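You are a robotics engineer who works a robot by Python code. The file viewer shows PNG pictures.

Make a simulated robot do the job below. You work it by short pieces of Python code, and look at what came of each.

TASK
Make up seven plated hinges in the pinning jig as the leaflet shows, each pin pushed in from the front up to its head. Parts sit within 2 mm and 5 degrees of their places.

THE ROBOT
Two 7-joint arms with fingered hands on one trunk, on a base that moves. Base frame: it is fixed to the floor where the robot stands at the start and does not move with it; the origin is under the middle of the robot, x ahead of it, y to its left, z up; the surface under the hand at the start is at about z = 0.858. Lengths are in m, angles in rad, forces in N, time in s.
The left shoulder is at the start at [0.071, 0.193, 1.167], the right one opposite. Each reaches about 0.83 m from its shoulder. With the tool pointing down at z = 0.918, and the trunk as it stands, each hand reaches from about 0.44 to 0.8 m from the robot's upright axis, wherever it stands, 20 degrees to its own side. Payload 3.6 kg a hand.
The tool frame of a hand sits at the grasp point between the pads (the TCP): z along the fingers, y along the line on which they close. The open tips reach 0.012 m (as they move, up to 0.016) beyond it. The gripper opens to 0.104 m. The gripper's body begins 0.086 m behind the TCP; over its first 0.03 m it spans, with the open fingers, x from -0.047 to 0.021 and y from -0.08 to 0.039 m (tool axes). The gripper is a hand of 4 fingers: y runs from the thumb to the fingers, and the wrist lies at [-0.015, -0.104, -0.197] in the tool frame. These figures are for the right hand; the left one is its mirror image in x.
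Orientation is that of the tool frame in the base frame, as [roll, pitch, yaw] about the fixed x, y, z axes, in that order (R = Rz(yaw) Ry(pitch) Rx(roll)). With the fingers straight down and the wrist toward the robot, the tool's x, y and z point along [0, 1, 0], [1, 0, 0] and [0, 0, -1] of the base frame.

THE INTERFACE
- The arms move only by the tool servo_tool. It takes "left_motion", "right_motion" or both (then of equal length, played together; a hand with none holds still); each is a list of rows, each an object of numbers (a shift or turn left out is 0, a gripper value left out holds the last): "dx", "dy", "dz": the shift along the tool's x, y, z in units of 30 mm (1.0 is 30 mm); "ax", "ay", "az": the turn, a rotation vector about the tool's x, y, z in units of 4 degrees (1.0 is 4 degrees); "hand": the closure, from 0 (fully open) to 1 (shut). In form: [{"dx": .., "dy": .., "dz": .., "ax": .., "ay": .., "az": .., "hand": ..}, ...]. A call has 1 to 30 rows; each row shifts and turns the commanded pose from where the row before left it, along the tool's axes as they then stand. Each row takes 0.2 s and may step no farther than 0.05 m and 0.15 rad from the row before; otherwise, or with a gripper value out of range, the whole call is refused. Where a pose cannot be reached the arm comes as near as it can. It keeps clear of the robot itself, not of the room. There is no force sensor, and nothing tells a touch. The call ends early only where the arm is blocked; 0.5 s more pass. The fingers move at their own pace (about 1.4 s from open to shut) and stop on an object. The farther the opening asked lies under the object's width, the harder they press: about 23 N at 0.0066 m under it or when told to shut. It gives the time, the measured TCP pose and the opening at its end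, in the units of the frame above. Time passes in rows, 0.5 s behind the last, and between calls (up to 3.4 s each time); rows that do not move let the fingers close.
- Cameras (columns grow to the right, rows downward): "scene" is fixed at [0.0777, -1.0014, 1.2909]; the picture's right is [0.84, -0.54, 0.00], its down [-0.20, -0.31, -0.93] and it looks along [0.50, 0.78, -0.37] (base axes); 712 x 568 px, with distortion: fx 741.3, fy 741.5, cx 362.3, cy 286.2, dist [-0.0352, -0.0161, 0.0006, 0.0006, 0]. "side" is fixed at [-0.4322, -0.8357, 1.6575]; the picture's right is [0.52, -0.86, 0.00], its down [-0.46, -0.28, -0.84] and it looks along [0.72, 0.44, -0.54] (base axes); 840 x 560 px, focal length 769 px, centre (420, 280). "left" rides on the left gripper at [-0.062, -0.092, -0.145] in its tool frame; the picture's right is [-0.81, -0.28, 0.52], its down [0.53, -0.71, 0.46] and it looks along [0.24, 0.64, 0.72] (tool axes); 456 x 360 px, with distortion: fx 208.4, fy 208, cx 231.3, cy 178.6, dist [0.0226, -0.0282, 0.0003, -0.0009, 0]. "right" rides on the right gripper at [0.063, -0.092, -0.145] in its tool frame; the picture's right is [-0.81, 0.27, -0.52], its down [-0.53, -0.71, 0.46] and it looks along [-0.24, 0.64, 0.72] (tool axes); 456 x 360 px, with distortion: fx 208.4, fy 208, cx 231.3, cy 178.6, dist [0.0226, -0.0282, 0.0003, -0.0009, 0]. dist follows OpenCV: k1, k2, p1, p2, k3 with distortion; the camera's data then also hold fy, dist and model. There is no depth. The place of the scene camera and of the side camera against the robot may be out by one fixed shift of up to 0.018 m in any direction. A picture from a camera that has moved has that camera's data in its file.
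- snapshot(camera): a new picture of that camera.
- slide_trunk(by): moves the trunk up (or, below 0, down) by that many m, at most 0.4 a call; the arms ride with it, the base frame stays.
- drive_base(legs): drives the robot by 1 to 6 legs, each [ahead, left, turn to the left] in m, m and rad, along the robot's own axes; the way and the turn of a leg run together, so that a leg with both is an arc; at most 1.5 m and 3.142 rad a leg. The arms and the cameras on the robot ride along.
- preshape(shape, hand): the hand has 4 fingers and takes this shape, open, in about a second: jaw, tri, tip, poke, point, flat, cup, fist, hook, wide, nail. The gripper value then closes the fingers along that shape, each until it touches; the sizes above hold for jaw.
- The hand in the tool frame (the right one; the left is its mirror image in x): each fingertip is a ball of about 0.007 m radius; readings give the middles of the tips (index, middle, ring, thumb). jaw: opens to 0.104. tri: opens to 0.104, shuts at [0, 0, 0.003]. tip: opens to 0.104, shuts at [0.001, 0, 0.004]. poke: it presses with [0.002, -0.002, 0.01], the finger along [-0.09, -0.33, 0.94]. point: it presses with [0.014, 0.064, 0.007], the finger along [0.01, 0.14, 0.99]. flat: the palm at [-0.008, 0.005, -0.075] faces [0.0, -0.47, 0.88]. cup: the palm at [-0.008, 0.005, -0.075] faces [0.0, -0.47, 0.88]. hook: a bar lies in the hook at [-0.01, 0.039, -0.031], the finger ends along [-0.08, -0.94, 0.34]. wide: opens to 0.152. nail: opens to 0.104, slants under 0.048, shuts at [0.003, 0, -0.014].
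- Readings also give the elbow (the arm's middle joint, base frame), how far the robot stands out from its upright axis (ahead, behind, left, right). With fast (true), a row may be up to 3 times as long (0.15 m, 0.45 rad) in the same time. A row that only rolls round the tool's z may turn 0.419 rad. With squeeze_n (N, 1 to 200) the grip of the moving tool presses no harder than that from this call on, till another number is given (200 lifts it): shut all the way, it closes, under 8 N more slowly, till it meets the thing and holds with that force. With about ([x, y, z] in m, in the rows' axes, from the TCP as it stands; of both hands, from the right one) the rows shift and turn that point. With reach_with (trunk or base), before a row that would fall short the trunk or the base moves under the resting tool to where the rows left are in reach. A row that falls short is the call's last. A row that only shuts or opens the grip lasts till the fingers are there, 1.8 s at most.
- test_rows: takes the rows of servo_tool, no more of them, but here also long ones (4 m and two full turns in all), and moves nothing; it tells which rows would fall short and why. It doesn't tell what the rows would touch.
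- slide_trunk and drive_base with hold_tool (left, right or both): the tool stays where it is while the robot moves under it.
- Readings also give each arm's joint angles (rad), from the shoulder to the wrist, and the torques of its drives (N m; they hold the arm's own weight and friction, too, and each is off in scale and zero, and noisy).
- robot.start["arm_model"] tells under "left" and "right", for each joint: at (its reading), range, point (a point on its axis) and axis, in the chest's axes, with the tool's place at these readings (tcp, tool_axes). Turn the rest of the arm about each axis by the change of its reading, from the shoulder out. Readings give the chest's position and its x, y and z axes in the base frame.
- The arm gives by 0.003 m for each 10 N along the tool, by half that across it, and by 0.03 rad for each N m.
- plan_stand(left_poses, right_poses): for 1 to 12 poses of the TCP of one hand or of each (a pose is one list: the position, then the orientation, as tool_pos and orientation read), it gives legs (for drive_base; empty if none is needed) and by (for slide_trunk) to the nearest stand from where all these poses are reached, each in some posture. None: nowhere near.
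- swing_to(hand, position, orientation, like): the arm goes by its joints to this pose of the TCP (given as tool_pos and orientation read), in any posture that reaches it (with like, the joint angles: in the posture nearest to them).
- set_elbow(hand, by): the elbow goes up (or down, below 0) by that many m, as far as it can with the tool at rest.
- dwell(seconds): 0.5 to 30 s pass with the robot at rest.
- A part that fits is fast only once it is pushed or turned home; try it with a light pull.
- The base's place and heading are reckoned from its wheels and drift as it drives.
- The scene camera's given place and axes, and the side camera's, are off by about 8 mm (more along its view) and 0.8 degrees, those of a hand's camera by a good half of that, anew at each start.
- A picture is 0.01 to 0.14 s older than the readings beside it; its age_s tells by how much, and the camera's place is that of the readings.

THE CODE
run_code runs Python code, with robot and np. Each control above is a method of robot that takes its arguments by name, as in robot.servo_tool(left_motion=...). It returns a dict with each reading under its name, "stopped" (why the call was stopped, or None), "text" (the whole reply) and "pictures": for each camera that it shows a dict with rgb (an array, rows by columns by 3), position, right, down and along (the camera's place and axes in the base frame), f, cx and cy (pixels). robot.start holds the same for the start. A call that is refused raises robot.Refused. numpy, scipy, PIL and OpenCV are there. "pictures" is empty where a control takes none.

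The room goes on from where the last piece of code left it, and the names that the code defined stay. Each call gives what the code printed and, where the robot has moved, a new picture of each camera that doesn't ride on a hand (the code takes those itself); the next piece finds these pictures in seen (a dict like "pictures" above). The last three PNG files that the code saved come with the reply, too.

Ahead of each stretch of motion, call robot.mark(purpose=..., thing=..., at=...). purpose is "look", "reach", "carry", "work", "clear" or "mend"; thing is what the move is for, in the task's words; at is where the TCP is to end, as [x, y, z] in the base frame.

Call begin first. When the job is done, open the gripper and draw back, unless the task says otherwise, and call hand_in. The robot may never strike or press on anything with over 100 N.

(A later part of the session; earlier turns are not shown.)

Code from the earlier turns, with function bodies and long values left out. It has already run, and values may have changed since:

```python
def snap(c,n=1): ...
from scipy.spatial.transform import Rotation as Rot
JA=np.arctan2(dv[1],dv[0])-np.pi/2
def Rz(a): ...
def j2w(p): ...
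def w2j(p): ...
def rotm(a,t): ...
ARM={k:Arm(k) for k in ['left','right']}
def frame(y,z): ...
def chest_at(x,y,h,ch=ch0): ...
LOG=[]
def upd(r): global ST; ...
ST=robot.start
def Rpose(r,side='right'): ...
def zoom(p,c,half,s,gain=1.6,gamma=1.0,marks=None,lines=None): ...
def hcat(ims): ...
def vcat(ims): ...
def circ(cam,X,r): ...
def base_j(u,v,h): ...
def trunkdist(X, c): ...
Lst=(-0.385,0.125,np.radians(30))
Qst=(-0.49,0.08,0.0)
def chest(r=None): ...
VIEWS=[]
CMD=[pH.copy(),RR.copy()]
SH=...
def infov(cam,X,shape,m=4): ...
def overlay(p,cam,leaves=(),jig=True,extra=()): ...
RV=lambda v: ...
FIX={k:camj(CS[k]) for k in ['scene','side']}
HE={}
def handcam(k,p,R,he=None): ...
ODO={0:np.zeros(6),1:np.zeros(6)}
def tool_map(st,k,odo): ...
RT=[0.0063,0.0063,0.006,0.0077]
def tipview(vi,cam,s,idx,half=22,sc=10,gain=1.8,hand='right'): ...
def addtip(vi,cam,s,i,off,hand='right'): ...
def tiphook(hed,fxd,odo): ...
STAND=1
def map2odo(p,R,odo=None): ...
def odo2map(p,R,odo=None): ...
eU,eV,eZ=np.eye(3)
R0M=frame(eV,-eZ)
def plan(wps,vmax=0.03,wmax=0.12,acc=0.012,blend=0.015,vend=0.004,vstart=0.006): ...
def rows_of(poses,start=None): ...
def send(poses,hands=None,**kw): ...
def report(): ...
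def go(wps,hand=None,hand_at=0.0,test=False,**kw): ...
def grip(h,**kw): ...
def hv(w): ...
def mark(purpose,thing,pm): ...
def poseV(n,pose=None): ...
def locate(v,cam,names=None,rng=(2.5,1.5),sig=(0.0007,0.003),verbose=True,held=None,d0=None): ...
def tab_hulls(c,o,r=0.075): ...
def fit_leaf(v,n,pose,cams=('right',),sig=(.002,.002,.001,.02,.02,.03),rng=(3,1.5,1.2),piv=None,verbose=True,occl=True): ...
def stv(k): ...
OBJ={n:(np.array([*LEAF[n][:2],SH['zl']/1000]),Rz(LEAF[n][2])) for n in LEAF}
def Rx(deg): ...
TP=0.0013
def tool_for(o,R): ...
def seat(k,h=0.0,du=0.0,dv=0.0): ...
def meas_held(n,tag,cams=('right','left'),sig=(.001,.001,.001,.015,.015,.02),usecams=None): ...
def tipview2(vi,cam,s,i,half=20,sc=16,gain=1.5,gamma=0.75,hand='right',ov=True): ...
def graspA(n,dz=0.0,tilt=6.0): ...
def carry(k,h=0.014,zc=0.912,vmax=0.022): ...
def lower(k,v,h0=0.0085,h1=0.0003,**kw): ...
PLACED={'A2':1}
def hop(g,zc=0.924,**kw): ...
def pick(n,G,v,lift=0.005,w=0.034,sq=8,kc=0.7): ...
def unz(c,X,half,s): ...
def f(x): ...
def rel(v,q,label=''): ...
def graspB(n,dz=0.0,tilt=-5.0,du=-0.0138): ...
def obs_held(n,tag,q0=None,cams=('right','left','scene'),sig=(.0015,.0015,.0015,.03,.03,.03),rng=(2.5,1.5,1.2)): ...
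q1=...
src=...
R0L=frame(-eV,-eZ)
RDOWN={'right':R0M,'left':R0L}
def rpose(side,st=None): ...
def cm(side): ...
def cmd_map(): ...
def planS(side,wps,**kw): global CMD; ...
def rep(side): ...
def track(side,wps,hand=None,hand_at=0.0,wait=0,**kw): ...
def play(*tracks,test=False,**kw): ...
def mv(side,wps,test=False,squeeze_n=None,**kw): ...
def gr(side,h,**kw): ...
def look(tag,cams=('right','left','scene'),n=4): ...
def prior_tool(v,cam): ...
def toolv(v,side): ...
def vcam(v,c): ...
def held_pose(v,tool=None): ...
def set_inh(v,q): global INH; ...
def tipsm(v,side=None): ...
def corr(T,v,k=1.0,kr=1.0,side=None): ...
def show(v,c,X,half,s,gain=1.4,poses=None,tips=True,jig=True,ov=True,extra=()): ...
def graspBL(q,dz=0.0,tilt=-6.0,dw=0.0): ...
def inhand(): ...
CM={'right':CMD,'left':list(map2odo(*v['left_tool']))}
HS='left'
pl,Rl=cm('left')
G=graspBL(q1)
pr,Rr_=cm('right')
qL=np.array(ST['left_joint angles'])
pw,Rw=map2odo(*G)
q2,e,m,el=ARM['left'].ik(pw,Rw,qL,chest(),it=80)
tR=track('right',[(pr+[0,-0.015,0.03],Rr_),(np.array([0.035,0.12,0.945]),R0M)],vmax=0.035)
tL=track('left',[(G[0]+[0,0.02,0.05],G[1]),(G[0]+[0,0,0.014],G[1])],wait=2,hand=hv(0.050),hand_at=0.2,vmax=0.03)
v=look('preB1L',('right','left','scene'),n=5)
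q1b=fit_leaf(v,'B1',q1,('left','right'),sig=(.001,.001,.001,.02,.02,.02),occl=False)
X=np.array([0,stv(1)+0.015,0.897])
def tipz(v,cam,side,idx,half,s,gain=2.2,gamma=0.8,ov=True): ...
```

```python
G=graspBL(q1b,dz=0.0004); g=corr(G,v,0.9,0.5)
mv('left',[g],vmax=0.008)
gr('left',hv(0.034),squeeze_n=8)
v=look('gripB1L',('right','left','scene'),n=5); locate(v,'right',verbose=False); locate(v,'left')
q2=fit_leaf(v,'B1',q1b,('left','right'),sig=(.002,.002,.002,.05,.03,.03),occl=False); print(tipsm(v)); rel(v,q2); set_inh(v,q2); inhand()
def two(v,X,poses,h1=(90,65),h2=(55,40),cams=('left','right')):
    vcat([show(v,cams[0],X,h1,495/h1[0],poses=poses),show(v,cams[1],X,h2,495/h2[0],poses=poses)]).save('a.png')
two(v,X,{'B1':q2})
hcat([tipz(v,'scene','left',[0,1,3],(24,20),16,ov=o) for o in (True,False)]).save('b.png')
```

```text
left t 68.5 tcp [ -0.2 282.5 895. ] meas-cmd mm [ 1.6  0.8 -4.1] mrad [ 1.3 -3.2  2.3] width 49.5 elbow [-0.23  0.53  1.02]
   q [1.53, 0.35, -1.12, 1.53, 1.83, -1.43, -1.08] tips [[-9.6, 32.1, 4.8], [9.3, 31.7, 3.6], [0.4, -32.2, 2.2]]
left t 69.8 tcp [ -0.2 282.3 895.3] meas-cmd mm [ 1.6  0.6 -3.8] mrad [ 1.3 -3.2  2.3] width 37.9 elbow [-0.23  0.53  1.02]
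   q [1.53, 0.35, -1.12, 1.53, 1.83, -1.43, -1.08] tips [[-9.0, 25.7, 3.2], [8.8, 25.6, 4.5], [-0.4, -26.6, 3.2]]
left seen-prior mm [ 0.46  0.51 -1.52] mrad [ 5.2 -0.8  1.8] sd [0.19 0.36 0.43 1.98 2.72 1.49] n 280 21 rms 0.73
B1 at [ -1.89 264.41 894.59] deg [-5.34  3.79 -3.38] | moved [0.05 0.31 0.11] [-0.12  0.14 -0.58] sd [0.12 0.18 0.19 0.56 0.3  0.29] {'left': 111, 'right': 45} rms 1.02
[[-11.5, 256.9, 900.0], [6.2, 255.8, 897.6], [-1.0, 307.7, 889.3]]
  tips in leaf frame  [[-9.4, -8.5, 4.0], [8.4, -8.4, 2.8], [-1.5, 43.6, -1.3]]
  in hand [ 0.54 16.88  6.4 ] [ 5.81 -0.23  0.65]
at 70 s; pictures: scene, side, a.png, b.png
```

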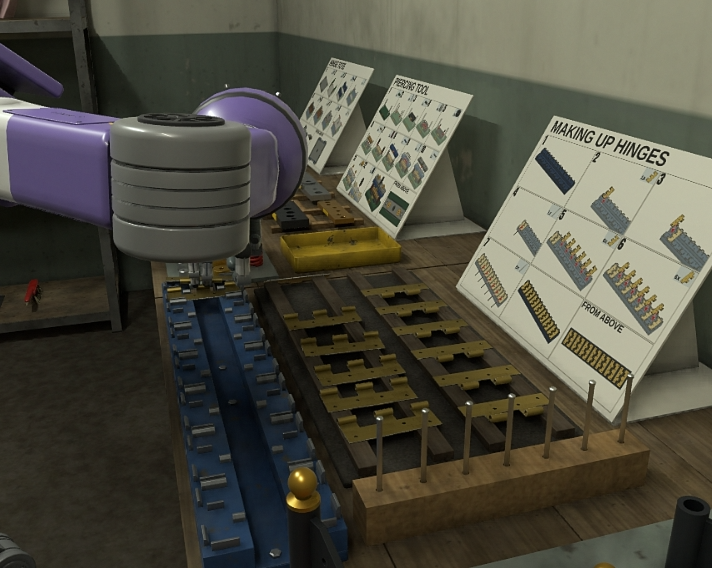

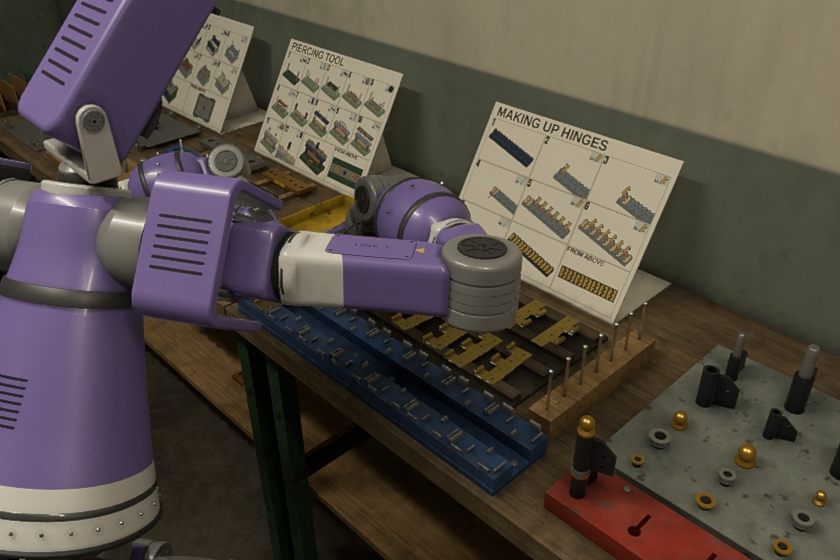

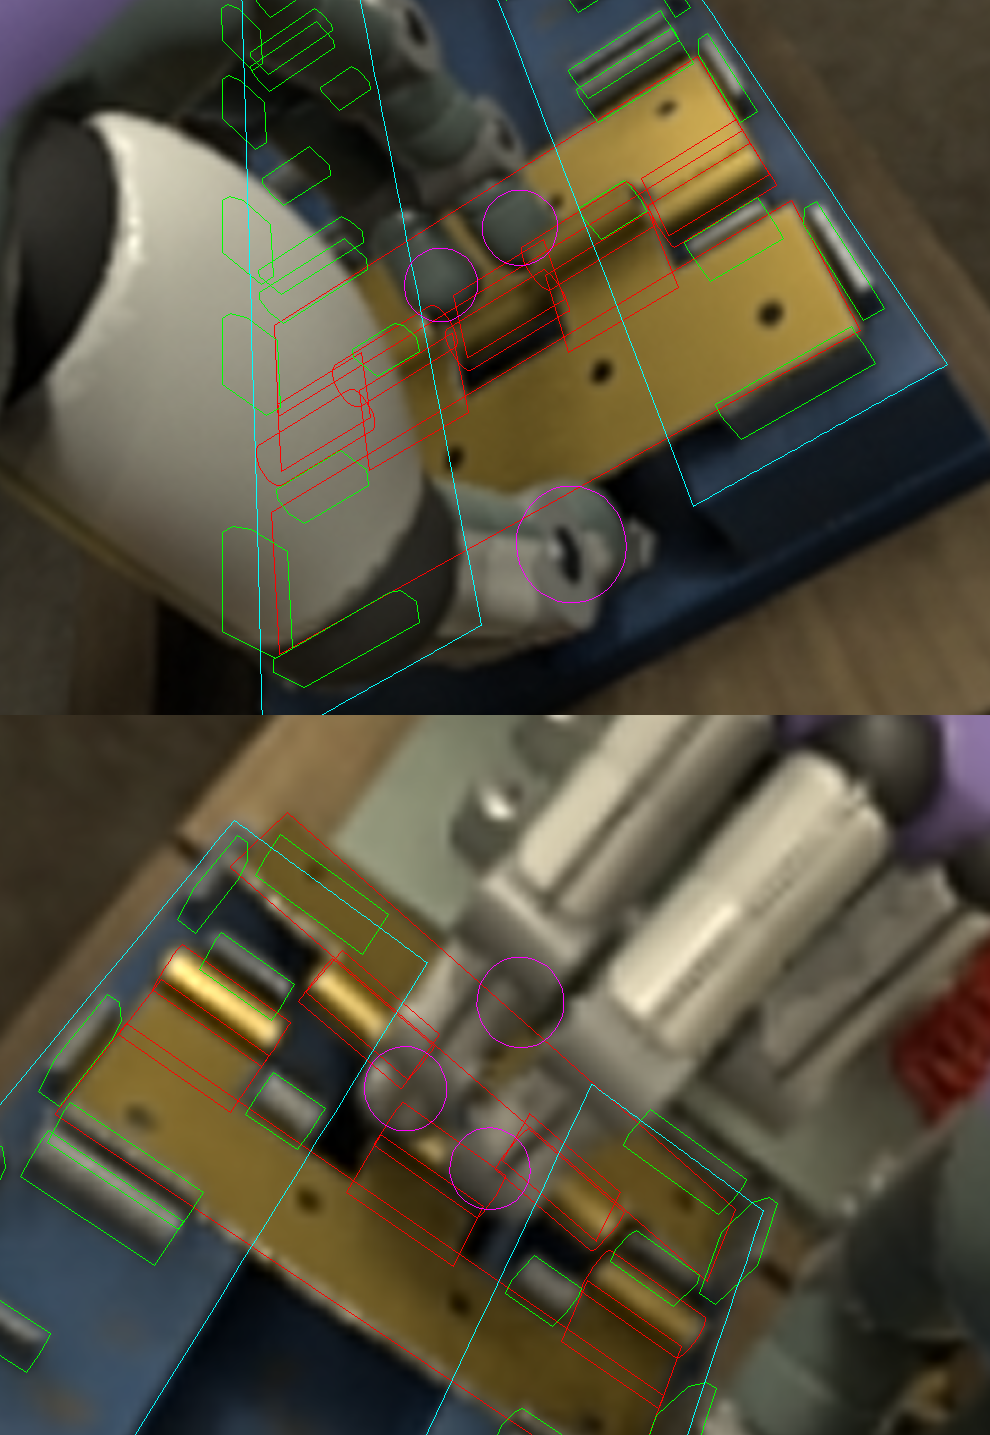

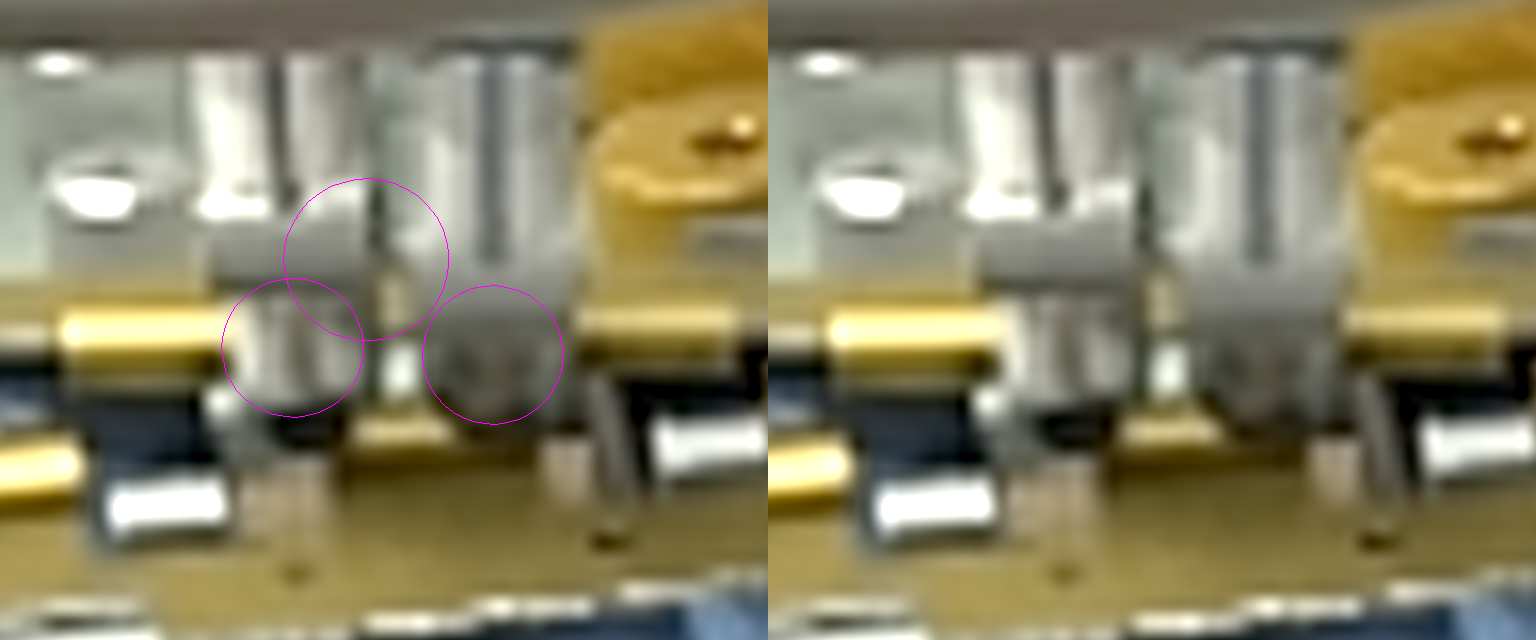

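```python
def seatB(k,h,roll=-6.0,du=0.0,dv=0.0004): return np.array([du,stv(k)+dv,SH['zr']/1000+TP+h]),Rx(roll)
def obsH(n,tag,q0=None,cams=('left','right'),sig=(.0012,.0012,.0012,.03,.03,.02),rng=(2.5,1.5,1.2),occl=False,extra=('scene',)):
    v=look(tag,tuple(cams)+tuple(c for c in extra if c not in cams),n=5)
    for c in cams:
        if c in HE: locate(v,c,held=n,verbose=(c==HS))
    q=fit_leaf(v,n,q0 or held_pose(v),cams,sig=sig,rng=rng,occl=occl); rel(v,q); set_inh(v,q); inhand()
    return v,q
T=corr(tool_for(*seatB(1,0.0125,du=-0.0002)),v); p0,R0=cm('left')
mv('left',[(p0+[0,0,0.003],R0),T],vmax=0.006,blend=0.002,vstart=0.004)
v,q3=obsH('B1','hoverB1L')
print('err',np.round((q3[0]-seatB(1,0.0125)[0])*1000,2))
two(v,X,{'B1':q3})
```

```text
left t 70.7 tcp [  0.  278.7 900.1] meas-cmd mm [ 1.4 -0.7 -1.8] mrad [ 6.6 -0.3  1.1] width 37.4 elbow [-0.24  0.54  1.02]
   q [1.5, 0.39, -1.1, 1.63, 1.78, -1.35, -1.03] tips [[-9.0, 25.7, 3.2], [8.8, 25.6, 4.5], [-0.4, -26.6, 3.2]]
left seen-prior mm [ 1.24 -0.85 -1.27] mrad [ 7.  -0.3 -0.5] sd [0.16 0.33 0.4  1.9  2.72 1.29] n 396 28 rms 1.18
B1 at [  0.26 261.46 898.19] deg [-5.74  0.79 -0.29] | moved [-0.24  0.72  0.37] [ 0.16  0.74 -0.2 ] sd [0.12 0.2  0.2  0.56 0.34 0.31] {'left': 100, 'right': 48} rms 1.15
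  tips in leaf frame  [[-9.2, -9.2, 3.6], [8.6, -9.0, 2.5], [-1.2, 42.9, -1.7]]
  in hand [ 0.26 16.24  5.94] [ 5.97 -0.99  0.73]
err [ 0.26 -0.64  0.53]
at 71 s; pictures: scene, side, a.png
```

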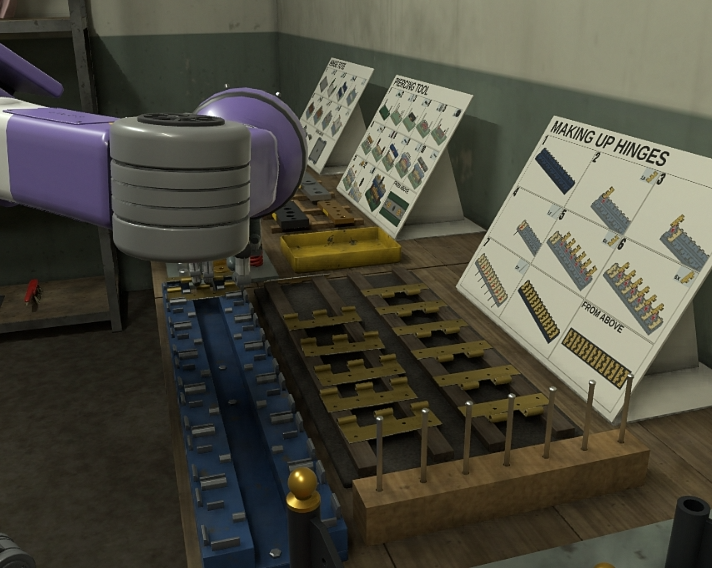

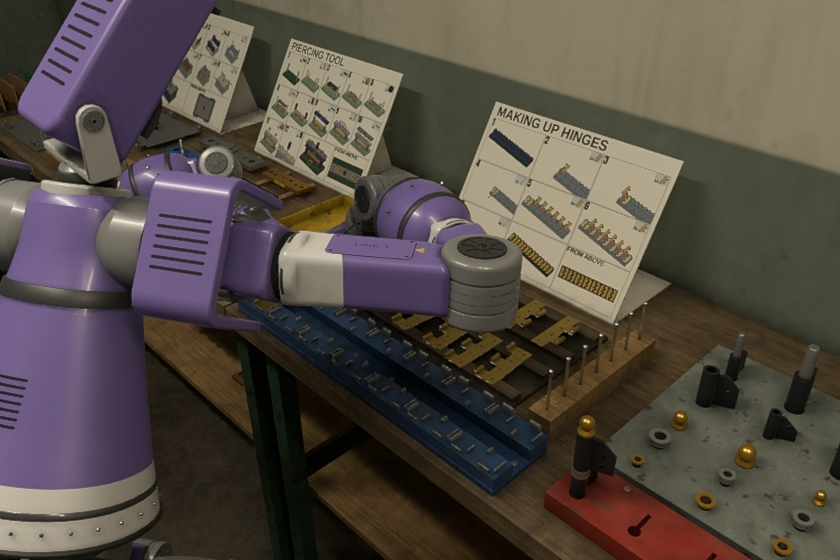

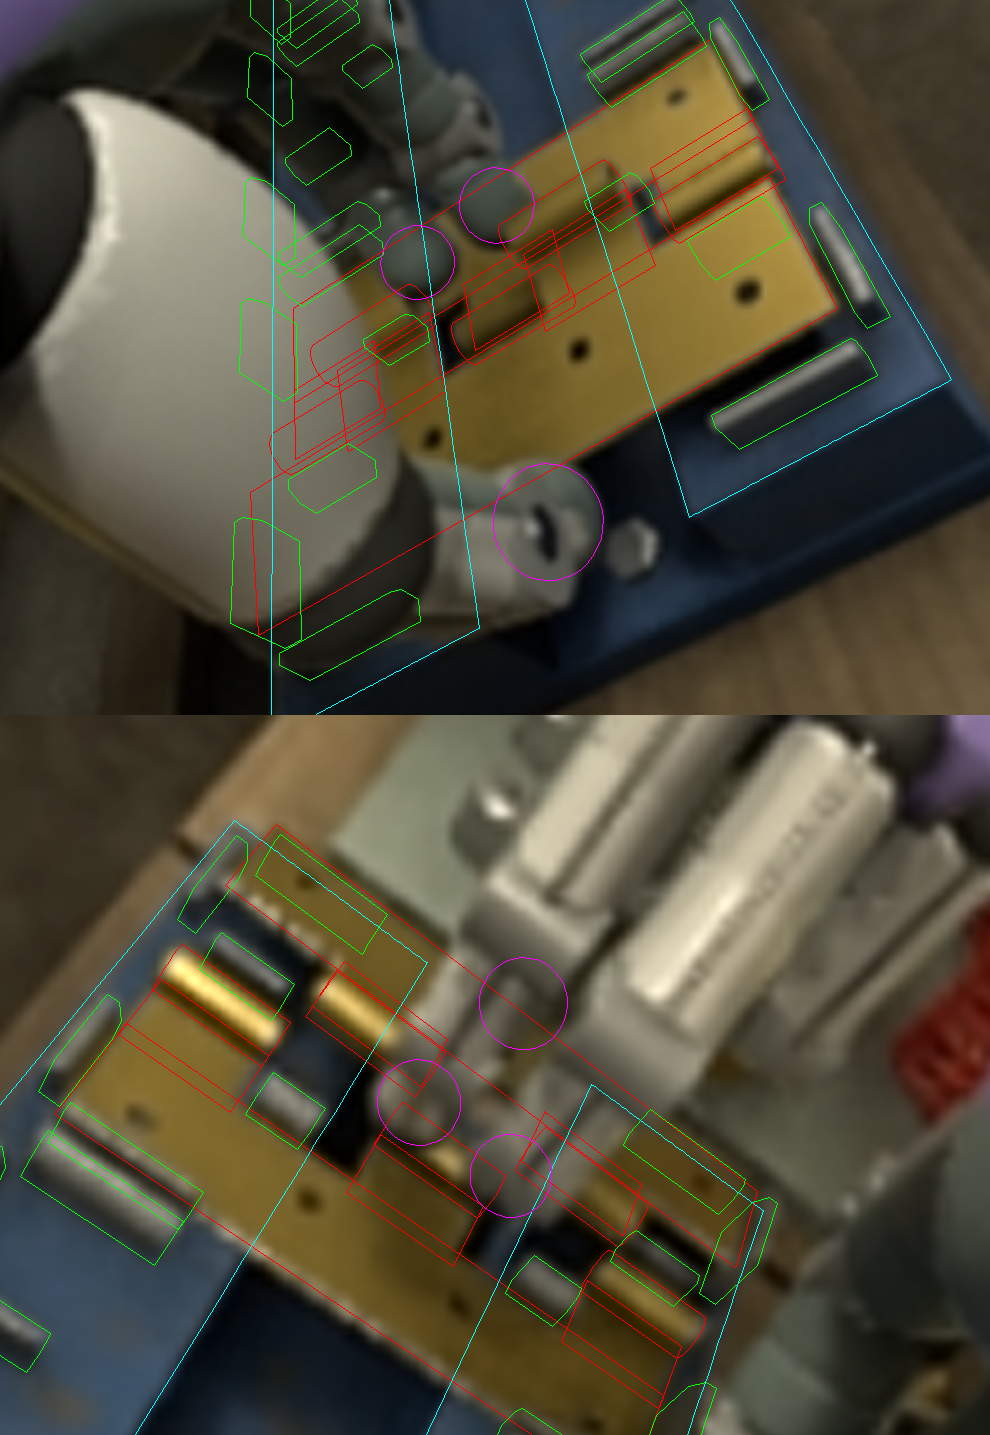

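```python
def lowerB(k,v,h0=0.0110,h1=0.0046,**kw):
    a=corr(tool_for(*seatB(k,h0,**kw)),v); b=corr(tool_for(*seatB(k,h1,**kw)),v)
    return mv('left',[a,b],vmax=0.004,blend=0.001,vend=0.002,vstart=0.003)
mark('carry','two-knuckle leaf',tool_for(*seatB(1,0.0046))[0])
lowerB(1,v)
v,q4=obsH('B1','lowB1L',occl=True)
print('err',np.round((q4[0]-seatB(1,0.0046)[0])*1000,2))
fit_leaf(v,'A2',OBJ['A2'],('left','right'),sig=(.001,.001,.001,.02,.02,.02))
two(v,X,{'B1':q4})
```

```text
left t 71.6 tcp [ -1.3 279.4 893.7] meas-cmd mm [ 0.5 -0.6  0.3] mrad [4.4 0.1 1.3] width 37.4 elbow [-0.25  0.54  1.01]
   q [1.48, 0.4, -1.1, 1.64, 1.77, -1.33, -1.05] tips [[-9.0, 25.7, 3.2], [8.8, 25.6, 4.5], [-0.4, -26.6, 3.2]]
left seen-prior mm [ 0.72 -0.68 -0.91] mrad [6.4 0.6 0.1] sd [0.16 0.35 0.39 1.85 2.72 1.32] n 359 25 rms 1.06
B1 at [ -0.66 262.38 890.89] deg [-5.8   1.67 -0.29] | moved [-0.06  0.12  0.85] [ 0.23  1.61 -0.42] sd [0.2  0.29 0.31 0.84 0.61 0.48] {'left': 48, 'right': 18} rms 1.23
  tips in leaf frame  [[-9.1, -9.3, 2.5], [8.7, -9.0, 2.1], [-1.2, 42.8, -2.7]]
  in hand [ 0.13 16.29  5.17] [ 6.22 -2.64  0.89]
err [-0.66  0.28  1.13]
A2 at [ -0.31 261.66 885.15] deg [0.26 0.53 0.14] | moved [-0.21 -0.22 -0.1 ] [0.26 0.53 0.14] sd [0.2  0.24 0.22 0.71 0.55 0.56] {'left': 28, 'right': 45} rms 0.81
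at 72 s; pictures: scene, side, a.png
```

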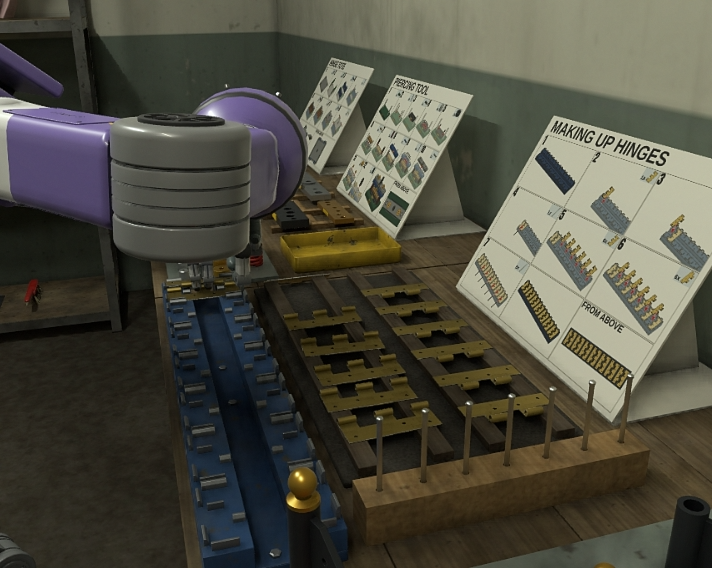

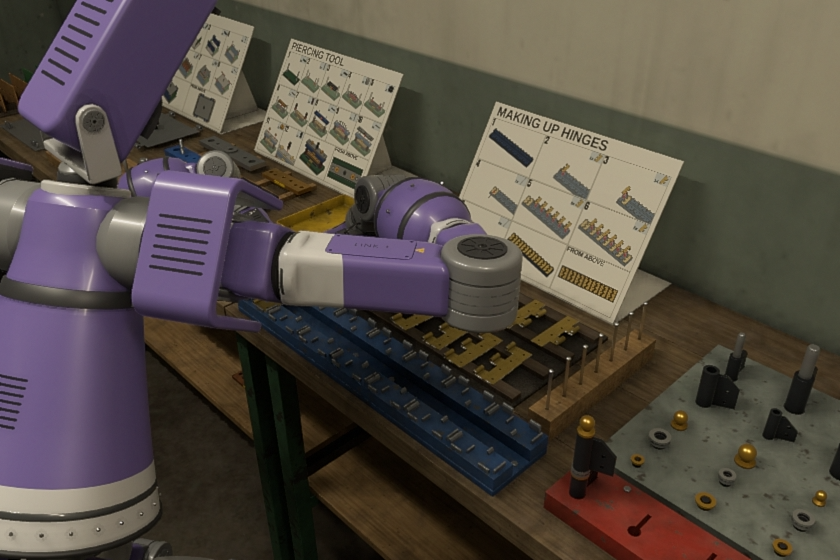

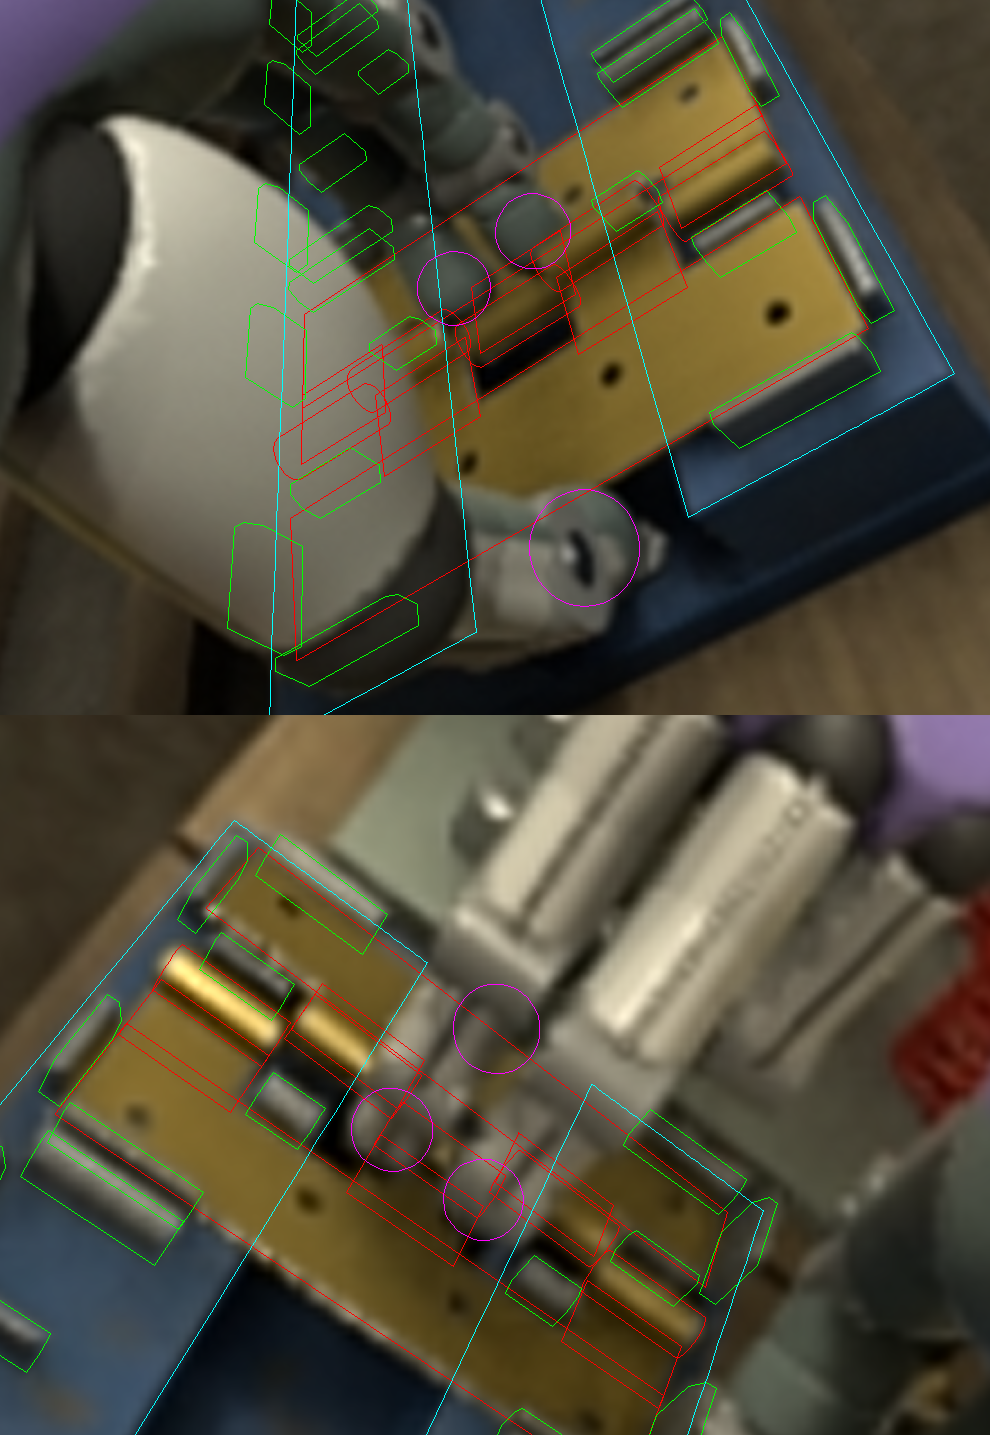

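```python
p0,R0=cm('left'); mark('clear','two-knuckle leaf',p0+[0,0,0.03])
gr('left',hv(0.048))
v=look('relB1L',('left','right','scene'),n=5); locate(v,'left',held=None); locate(v,'right',verbose=False)
q5=fit_leaf(v,'B1',seatB(1,0.0005,roll=0,dv=0),('left','right'),sig=(.001,.001,.002,.05,.03,.02),rng=(3,2,1.5))
fit_leaf(v,'A2',OBJ['A2'],('left','right'),sig=(.001,.001,.001,.02,.02,.02))
two(v,X,{'B1':q5})
vcat([show(v,'left',X,(90,65),5.5,ov=False),show(v,'right',X,(55,40),9,ov=False)]).save('b.png')
```

```text
left t 73.0 tcp [ -1.6 279.7 893.3] meas-cmd mm [ 0.2 -0.4 -0.1] mrad [4.4 0.1 1.3] width 47.5 elbow [-0.25  0.54  1.01]
   q [1.48, 0.4, -1.1, 1.64, 1.77, -1.33, -1.05] tips [[-9.3, 31.1, 4.3], [8.1, 30.6, 3.7], [0.2, -31.8, 2.5]]
left seen-prior mm [ 0.37 -0.34 -1.4 ] mrad [6.3 0.8 0.4] sd [0.15 0.36 0.38 1.83 2.65 1.38] n 345 30 rms 1.18
B1 at [ -0.5  262.11 885.44] deg [ 0.08 -0.17 -0.49] | moved [-0.33  0.41 -0.19] [ 0.08 -0.17 -0.49] sd [0.22 0.34 0.39 0.63 0.64 0.52] {'left': 73, 'right': 7} rms 1.01
A2 at [ -0.08 261.5  885.29] deg [0.31 0.33 0.06] | moved [-0.01 -0.38  0.03] [0.31 0.33 0.06] sd [0.23 0.24 0.21 0.69 0.53 0.56] {'left': 30, 'right': 42} rms 0.73
at 73 s; pictures: scene, side, a.png, b.png
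```

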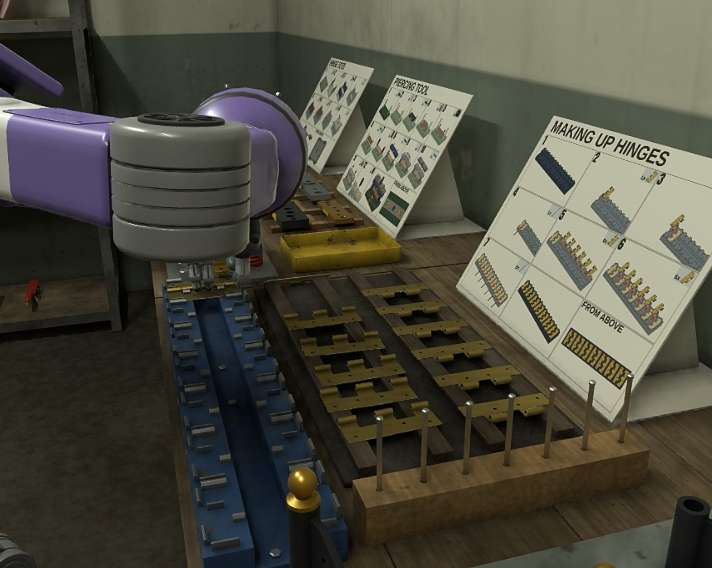

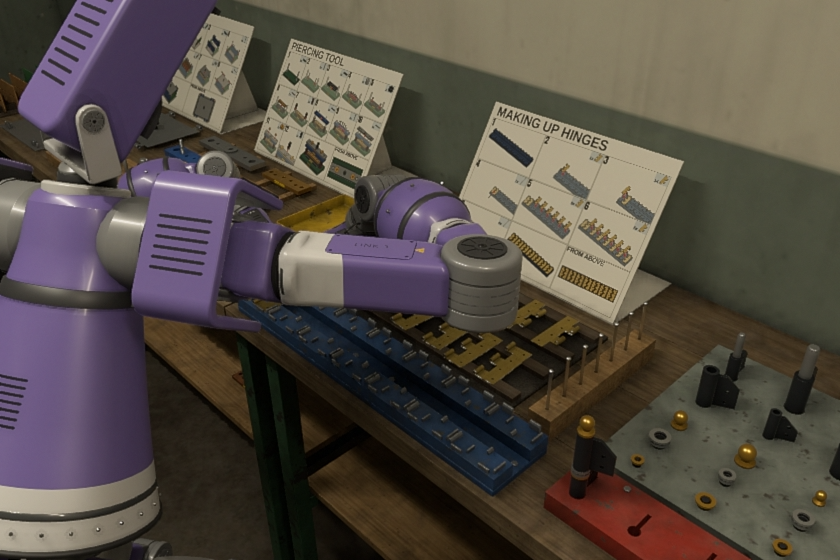

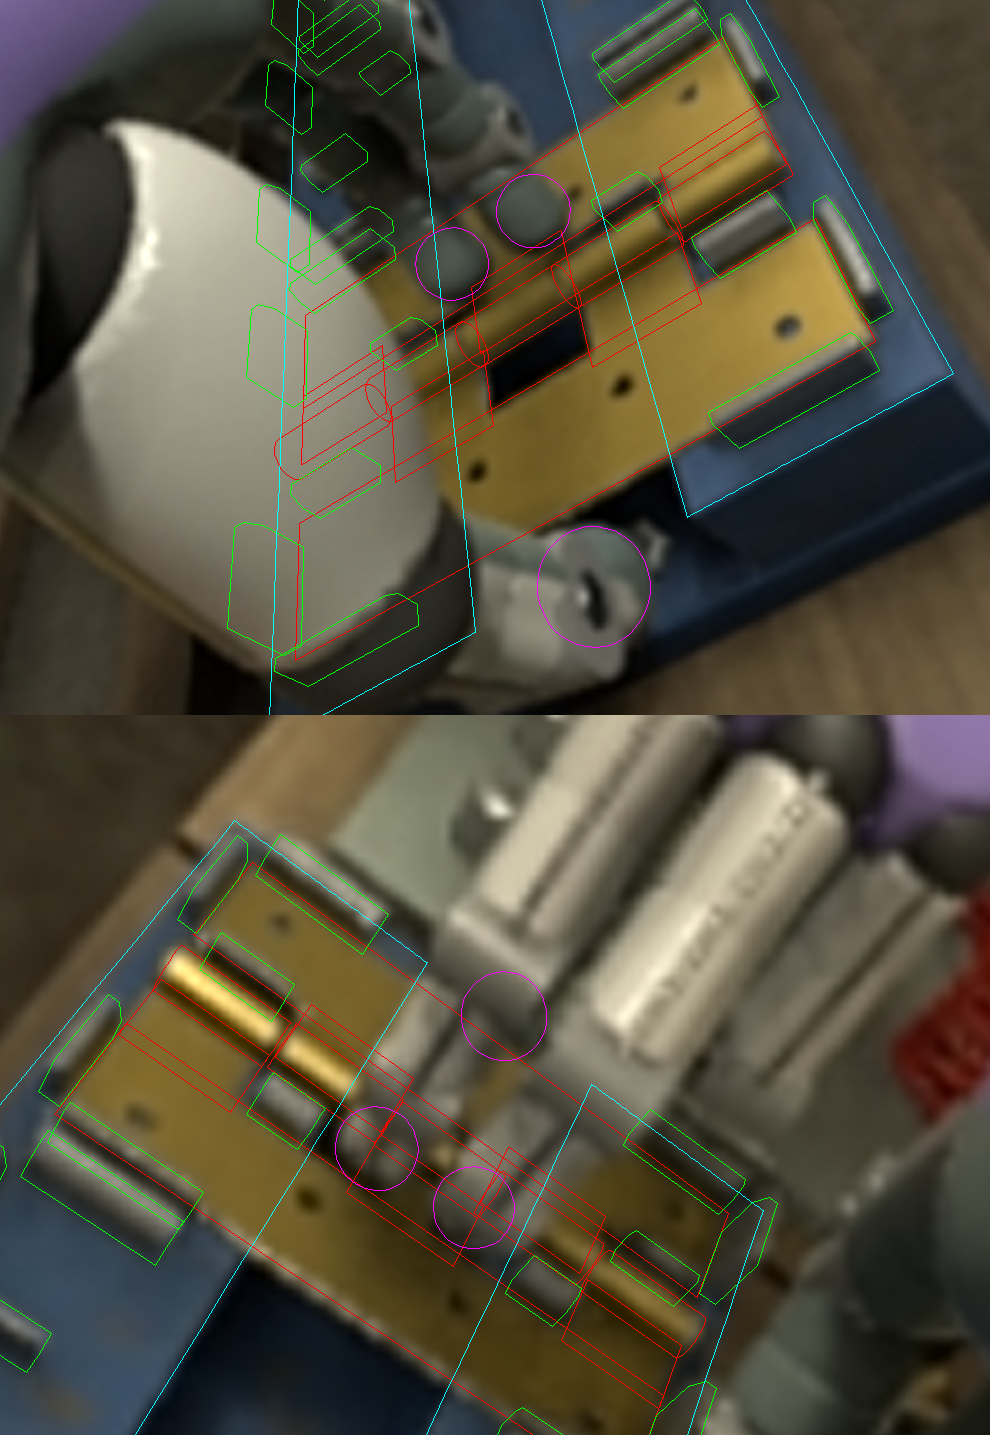

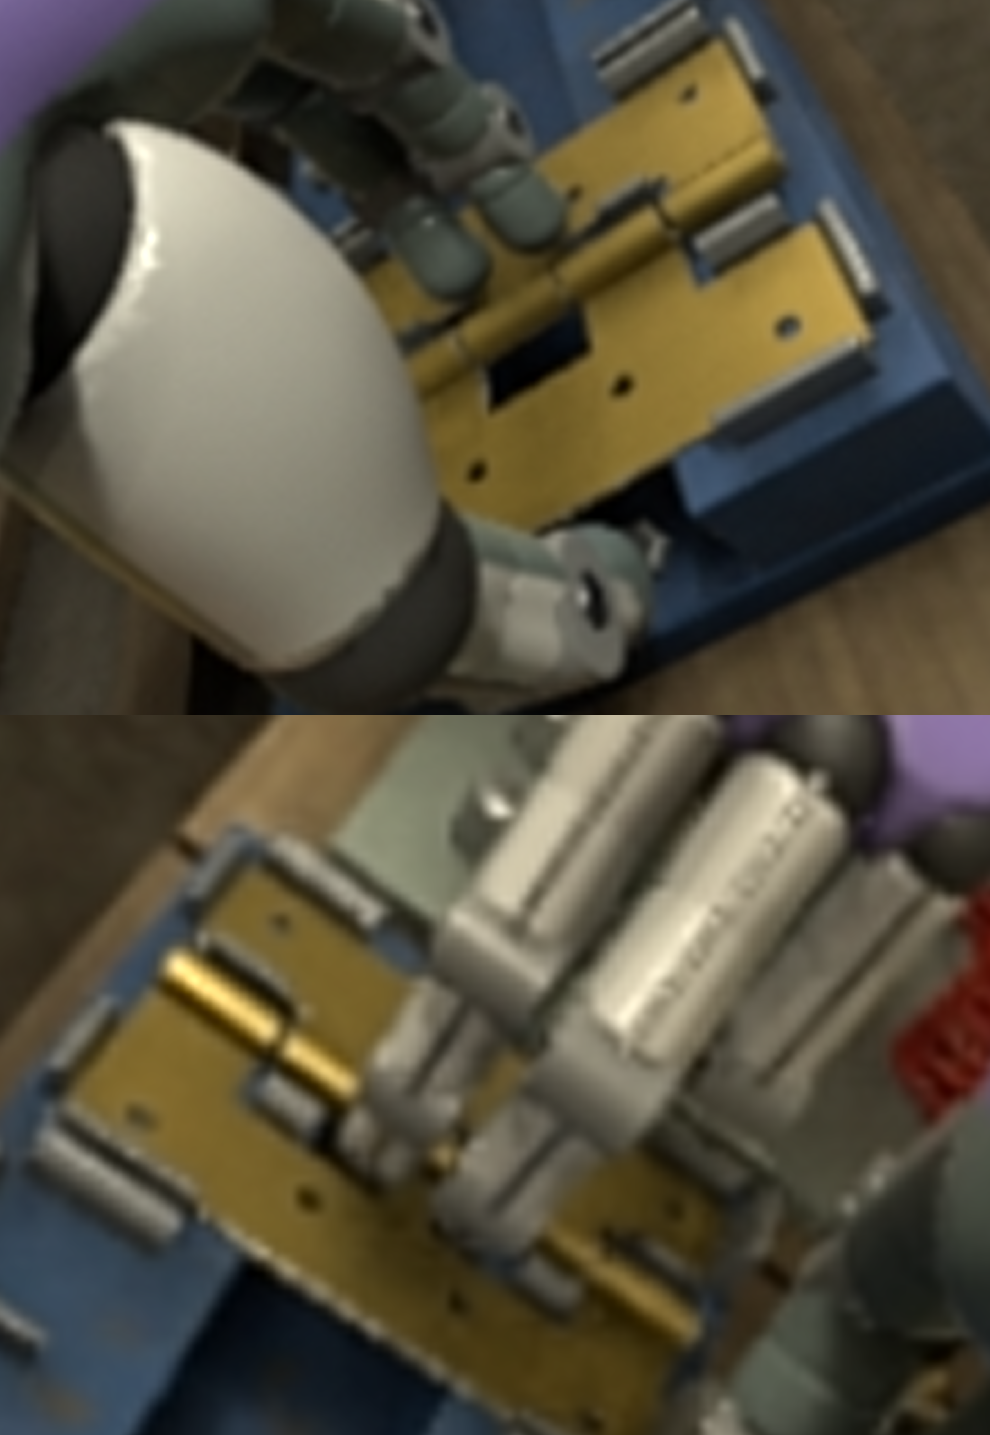

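```python
OBJ['B1']=(np.array([-0.0003,stv(1)+0.0003,SH['zr']/1000+TP]),np.eye(3)); PLACED['B1']=1
seen_=set()
for r in LOG:
    for sd in ('right','left'):
        if sd+'_fingertips' in r:
            k=(sd,r[sd+'_shape'],tuple(np.round(np.array(r[sd+'_fingertips']).ravel(),4)))
            if k not in seen_:
                seen_.add(k); print('%.1f'%r['time_s'],sd,r[sd+'_shape'],'%.1f'%(r[sd+'_grip_width']*1000),(np.array(r[sd+'_fingertips'])*1000).round(1).tolist())
print([ (j['range']) for j in robot.start['arm_model']['right']['joints']] if 'joints' in robot.start['arm_model']['right'] else robot.start['arm_model']['right'])
print(Lst,Qst,ODO)
```

```text
0.9 right nail 103.3 [[-0.1, 57.7, 2.8], [-8.3, -3.1, -43.4], [-25.2, -7.0, -50.0], [-0.1, -58.4, 1.7]]
0.9 left jaw 103.6 [[-5.7, 58.1, 3.4], [10.7, 59.3, 4.0], [27.8, 60.3, 0.0], [-0.6, -59.6, 1.9]]
2.4 right nail 49.0 [[1.2, 30.4, -14.5], [-8.7, -4.0, -46.6], [-25.1, -7.2, -55.2], [0.6, -32.8, -14.0]]
7.3 right tri 93.8 [[8.3, 57.8, 2.6], [-9.1, 52.6, 3.8], [-25.1, -7.2, -55.2], [1.3, -58.9, 2.3]]
10.8 right tri 101.3 [[8.3, 57.8, 2.6], [-8.9, 58.8, 4.5], [-25.1, -7.2, -55.2], [-0.4, -60.3, 0.6]]
12.3 right tri 47.5 [[7.7, 30.4, 3.7], [-8.7, 31.4, 3.6], [-25.3, -7.7, -55.7], [0.1, -30.1, 1.8]]
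13.1 right tri 51.1 [[8.3, 33.0, 4.3], [-8.6, 33.2, 3.8], [-24.6, -7.1, -54.9], [0.5, -34.2, 2.9]]
14.2 right tri 37.3 [[8.8, 25.1, 3.8], [-9.3, 26.3, 3.6], [-25.0, -7.5, -57.4], [0.9, -26.5, 3.0]]
16.9 right tri 0.0 [[8.4, 3.9, 3.8], [-9.0, 2.8, 3.7], [-24.8, -5.4, -65.1], [-0.1, -3.2, 1.7]]
17.8 right tip 94.6 [[2.4, 54.4, 4.8], [-8.1, -5.7, -44.1], [-25.1, -6.6, -56.9], [0.0, -56.0, 3.1]]
20.4 right tip 49.7 [[0.1, 31.6, 4.1], [-8.8, -3.9, -46.4], [-24.9, -7.7, -55.6], [0.3, -33.4, 2.7]]
22.5 right tip 35.1 [[-0.2, 24.6, 4.1], [-8.5, -2.9, -53.9], [-25.4, -6.5, -60.7], [0.3, -26.0, 2.9]]
23.3 right tip 36.0 [[0.8, 25.1, 4.0], [-8.9, -2.0, -58.1], [-24.4, -3.9, -65.2], [0.3, -26.0, 2.9]]
24.3 right tip 36.0 [[0.8, 25.1, 4.0], [-8.9, -2.0, -58.1], [-26.0, -3.4, -66.1], [0.3, -26.0, 2.9]]
27.2 right tip 37.3 [[0.6, 25.1, 3.4], [-9.2, -2.4, -59.1], [-26.0, -3.4, -66.1], [1.0, -27.0, 3.5]]
28.3 right tip 36.2 [[0.6, 25.1, 3.4], [-9.2, -2.4, -59.1], [-26.0, -3.4, -66.1], [0.4, -26.0, 3.1]]
29.8 right tip 49.7 [[0.0, 32.0, 3.9], [-9.0, -2.9, -47.8], [-24.3, -6.9, -55.9], [-0.1, -32.9, 1.5]]
33.0 right tip 50.0 [[0.0, 32.0, 3.9], [-8.7, -4.3, -47.5], [-25.2, -6.6, -55.2], [-0.1, -32.9, 1.5]]
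35.1 right tip 38.2 [[0.2, 24.3, 2.9], [-8.8, -3.2, -53.2], [-25.0, -7.3, -59.4], [-0.3, -25.5, 3.3]]
36.0 right tip 31.8 [[-0.4, 22.0, 4.6], [-8.8, -2.8, -59.0], [-25.2, -5.2, -65.3], [0.2, -22.8, 2.8]]
36.9 right tip 36.3 [[0.1, 24.3, 4.9], [-9.3, -4.0, -48.1], [-24.9, -7.4, -56.2], [-0.2, -25.3, 3.0]]
37.6 right tip 48.1 [[0.0, 31.6, 3.7], [-9.3, -3.9, -46.9], [-25.4, -7.3, -54.9], [-0.6, -31.8, 1.7]]
39.8 right tip 36.3 [[-0.3, 24.5, 3.5], [-10.0, -4.0, -52.3], [-25.4, -6.8, -60.7], [-0.3, -25.6, 3.4]]
40.7 right tip 36.6 [[-0.3, 24.5, 3.5], [-8.6, -1.7, -58.9], [-24.8, -3.3, -65.7], [-0.3, -25.6, 3.4]]
43.1 right tip 49.2 [[0.4, 31.9, 3.8], [-8.9, -3.8, -48.1], [-25.0, -6.8, -55.9], [-0.2, -32.3, 3.2]]
44.3 right tip 49.5 [[0.4, 31.9, 3.8], [-8.9, -3.4, -47.4], [-24.7, -7.3, -54.1], [-0.2, -32.3, 3.2]]
45.2 right tri 95.1 [[8.2, 57.7, 2.7], [-8.2, 53.4, 4.6], [-24.7, -7.3, -54.1], [-0.2, -59.3, 0.7]]
46.5 right tri 54.8 [[7.6, 34.8, 4.4], [-9.5, 32.7, 4.1], [-24.7, -7.3, -54.1], [0.1, -35.8, 3.5]]
47.3 right tri 50.3 [[7.7, 31.6, 3.7], [-9.5, 31.8, 3.5], [-24.7, -7.3, -54.1], [0.0, -33.0, 2.8]]
48.6 right tri 36.2 [[7.0, 25.6, 4.0], [-8.3, 25.6, 4.3], [-24.6, -7.0, -61.3], [0.7, -25.7, 2.5]]
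49.5 right tri 36.2 [[9.7, 24.9, 4.5], [-7.8, 24.3, 3.7], [-24.7, -4.7, -65.2], [0.1, -26.9, 3.5]]
53.5 right tri 32.5 [[8.2, 20.6, 2.5], [-9.0, 21.0, 2.9], [-24.7, -5.7, -62.9], [1.3, -18.3, 0.6]]
55.3 right tri 47.9 [[9.2, 31.2, 4.0], [-8.5, 30.0, 3.1], [-25.0, -6.5, -56.2], [0.1, -31.9, 3.1]]
56.8 right tri 41.0 [[9.5, 23.6, 4.0], [-9.0, 25.5, 3.9], [-24.9, -6.0, -59.3], [-1.2, -31.2, 2.9]]
58.0 right tri 37.4 [[9.1, 22.8, 3.3], [-8.6, 22.1, 2.9], [-25.7, -6.0, -61.5], [1.1, -25.0, 1.7]]
59.5 right tri 46.4 [[8.9, 30.0, 3.8], [-9.5, 29.9, 4.3], [-24.6, -6.9, -56.1], [0.0, -31.5, 3.1]]
61.6 right nail 94.0 [[0.3, 54.8, 3.4], [-8.7, -2.5, -44.8], [-24.6, -6.9, -56.1], [0.5, -59.1, 1.8]]
63.7 right nail 36.5 [[2.0, 25.3, -13.9], [-8.1, -4.1, -46.7], [-24.2, -7.1, -54.6], [0.6, -26.1, -14.9]]
64.6 left tri 102.1 [[-7.4, 57.5, 2.6], [9.2, 59.1, 3.8], [24.9, -7.1, -50.8], [-0.6, -59.6, 1.9]]
67.7 left tri 49.5 [[-9.6, 32.1, 4.8], [9.3, 31.7, 3.6], [25.5, -6.1, -54.8], [0.4, -32.2, 2.2]]
69.8 left tri 37.9 [[-9.0, 25.7, 3.2], [8.8, 25.6, 4.5], [25.7, -6.6, -61.0], [-0.4, -26.6, 3.2]]
70.7 left tri 37.4 [[-9.0, 25.7, 3.2], [8.8, 25.6, 4.5], [25.5, -5.1, -66.5], [-0.4, -26.6, 3.2]]
73.0 left tri 47.5 [[-9.3, 31.1, 4.3], [8.1, 30.6, 3.7], [25.1, -6.9, -58.0], [0.2, -31.8, 2.5]]
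{'at': [1.16204, 2.36911, -0.65555, 2.33019, 1.9717, -0.66218, 0.26773], 'range': [[-1.15192, 2.96706], [-0.40143, 2.56563], [-2.56563, 2.56563], [0.03491, 2.51327], [-2.86234, 2.86234], [-2.00713, 2.00713], [-3.00197, 3.00197]], 'point': [[0.02, -0.1246, 0.0], [0.02, -0.1926, 0.0], [-0.0415, -0.2579, 0.0266], [-0.1645, -0.4231, 0.1051], [-0.0754, -0.4315, 0.1416], [0.1134, -0.3994, 0.1825], [0.1634, -0.3993, 0.1595]], 'axis': [[0.0, -1.0, 0.0], [-0.3975, 0.0, -0.9176], [-0.6572, -0.6979, 0.2847], [-0.2653, 0.5677, 0.7793], [0.9641, 0.1638, 0.2089], [0.1119, -0.9643, 0.2399], [0.9083, 0.0014, -0.4182]], 'slides': [False, False, False, False, False, False, False], 'tcp': [0.2989, -0.3841, 0.0583], 'tool_axes': [[-0.0013, 1.0, 0.0004], [0.8807, 0.001, 0.4738], [0.4738, 0.0009, -0.8807]]}
(-0.385, 0.125, np.float64(0.5235987755982988)) (-0.49, 0.08, 0.0) {0: array([0.00045601, 0.00264268, 0.00000005, 0.00000943, 0.00023726, 0.00212033]), 1: array([-0.00107928,  0.00190963,  0.00005974, -0.00007106,  0.00033402, -0.00169088])}
at 73 s; pictures: none, as the robot has not moved
```

```python
def Ry(d): return rotm(eV,np.radians(d))
def pickM(a,phi):
    a,phi=np.radians([a,phi]); h=np.array([np.cos(phi),np.sin(phi),0]); z=np.cos(a)*h-np.sin(a)*eZ; x=np.sin(a)*h+np.cos(a)*eZ
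    return np.c_[x,np.cross(z,x),z]
def insM(a,psi=0): return Rx(psi)@Ry(-a)@R0M
print(insM(45)@np.array([-.707,0,.707]),pickM(45,30)@np.array([-.707,0,.707]))
def score(side,p,R,q,c,it=60):
    pw,Rw=j2w(p),Rz(JA)@R
    q2,e,m,el=ARM[side].ik(pw,Rw,q,c,it=it); t,_,pp,axs=ARM[side].fk(q2,c)
    sx=1 if side=='right' else -1
    td=min(trunkdist(pp[5],c),trunkdist(pw+Rw@np.array([0.063*sx,-0.092,-0.145]),c)+0.03,trunkdist((pp[5]+pp[3])/2,c))
    return (min(m,q2[3]-0.35,(td-0.2)*5) if e<2e-3 else -10*e),q2,td,w2j(el),e
qR0=np.array([1.5,0.9,-1.0,1.5,1.5,-1.2,-0.7])
def ev(stand,poses,side='right',verbose=False,q0=None):
    c=chest_at(*base_j(*stand)); q=qR0 if q0 is None else q0; w=9
    for p,R in poses:
        s,q2,td,el,e=score(side,np.array(p,float),R,q,c)
        if e<2e-3: q=q2
        if verbose: print(np.round(p,3),'%.2f td %.3f'%(s,td),np.round(q2,2),'elbow',np.round(el,2))
        w=min(w,s)
    return round(float(w),2)
import time; t0=time.time()
for a_ in (35,50,65):
  for psi in (-25,0,25):
    best=[]
    for u_ in (-0.50,-0.55,-0.60):
      for v_ in (-0.05,0.05,0.15):
        for h_ in (-0.3,0.0,0.3):
          s=ev((u_,v_,h_),[([uu,stv(k),0.892],insM(a_,psi)) for k,uu in ((1,-0.058),(2,-0.135),(4,-0.135),(7,-0.058))])
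          best.append((s,u_,v_,h_))
    print(a_,psi,sorted(best)[::-1][:4],round(time.time()-t0))
```

```text
[ 0.99984899  0.         -0.        ] [ 0.          0.         -0.99984899]
35 -25 [(0.23, -0.6, 0.15, 0.0), (0.21, -0.6, -0.05, 0.3), (0.16, -0.55, 0.15, -0.3), (0.15, -0.55, 0.05, 0.0)] 5
35 0 [(0.34, -0.6, 0.15, -0.3), (0.31, -0.55, 0.15, -0.3), (0.29, -0.6, 0.15, 0.0), (0.27, -0.6, 0.05, 0.0)] 11
35 25 [(0.42, -0.55, 0.15, -0.3), (0.38, -0.6, 0.15, 0.0), (0.36, -0.6, 0.05, 0.0), (0.28, -0.55, 0.05, -0.3)] 16
50 -25 [(0.19, -0.6, 0.15, -0.3), (0.19, -0.6, 0.05, 0.0), (0.17, -0.6, -0.05, 0.3), (0.16, -0.55, 0.15, -0.3)] 20
50 0 [(0.39, -0.6, 0.15, -0.3), (0.22, -0.55, 0.15, -0.3), (0.19, -0.6, 0.15, 0.0), (0.18, -0.6, 0.05, 0.0)] 24
50 25 [(0.49, -0.6, 0.15, -0.3), (0.36, -0.55, 0.15, -0.3), (0.31, -0.6, 0.15, 0.0), (0.29, -0.6, 0.05, 0.0)] 30
65 -25 [(0.27, -0.6, 0.15, -0.3), (0.14, -0.6, 0.05, 0.0), (0.11, -0.55, 0.15, -0.3), (0.11, -0.6, -0.05, 0.3)] 36
65 0 [(0.36, -0.6, 0.15, -0.3), (0.2, -0.55, 0.15, -0.3), (0.18, -0.6, 0.15, 0.0), (0.17, -0.6, 0.05, 0.0)] 43
65 25 [(0.44, -0.6, 0.15, -0.3), (0.36, -0.55, 0.15, -0.3), (0.34, -0.6, 0.15, 0.0), (0.3, -0.6, 0.05, 0.0)] 48
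at 73 s; pictures: none, as the robot has not moved
```

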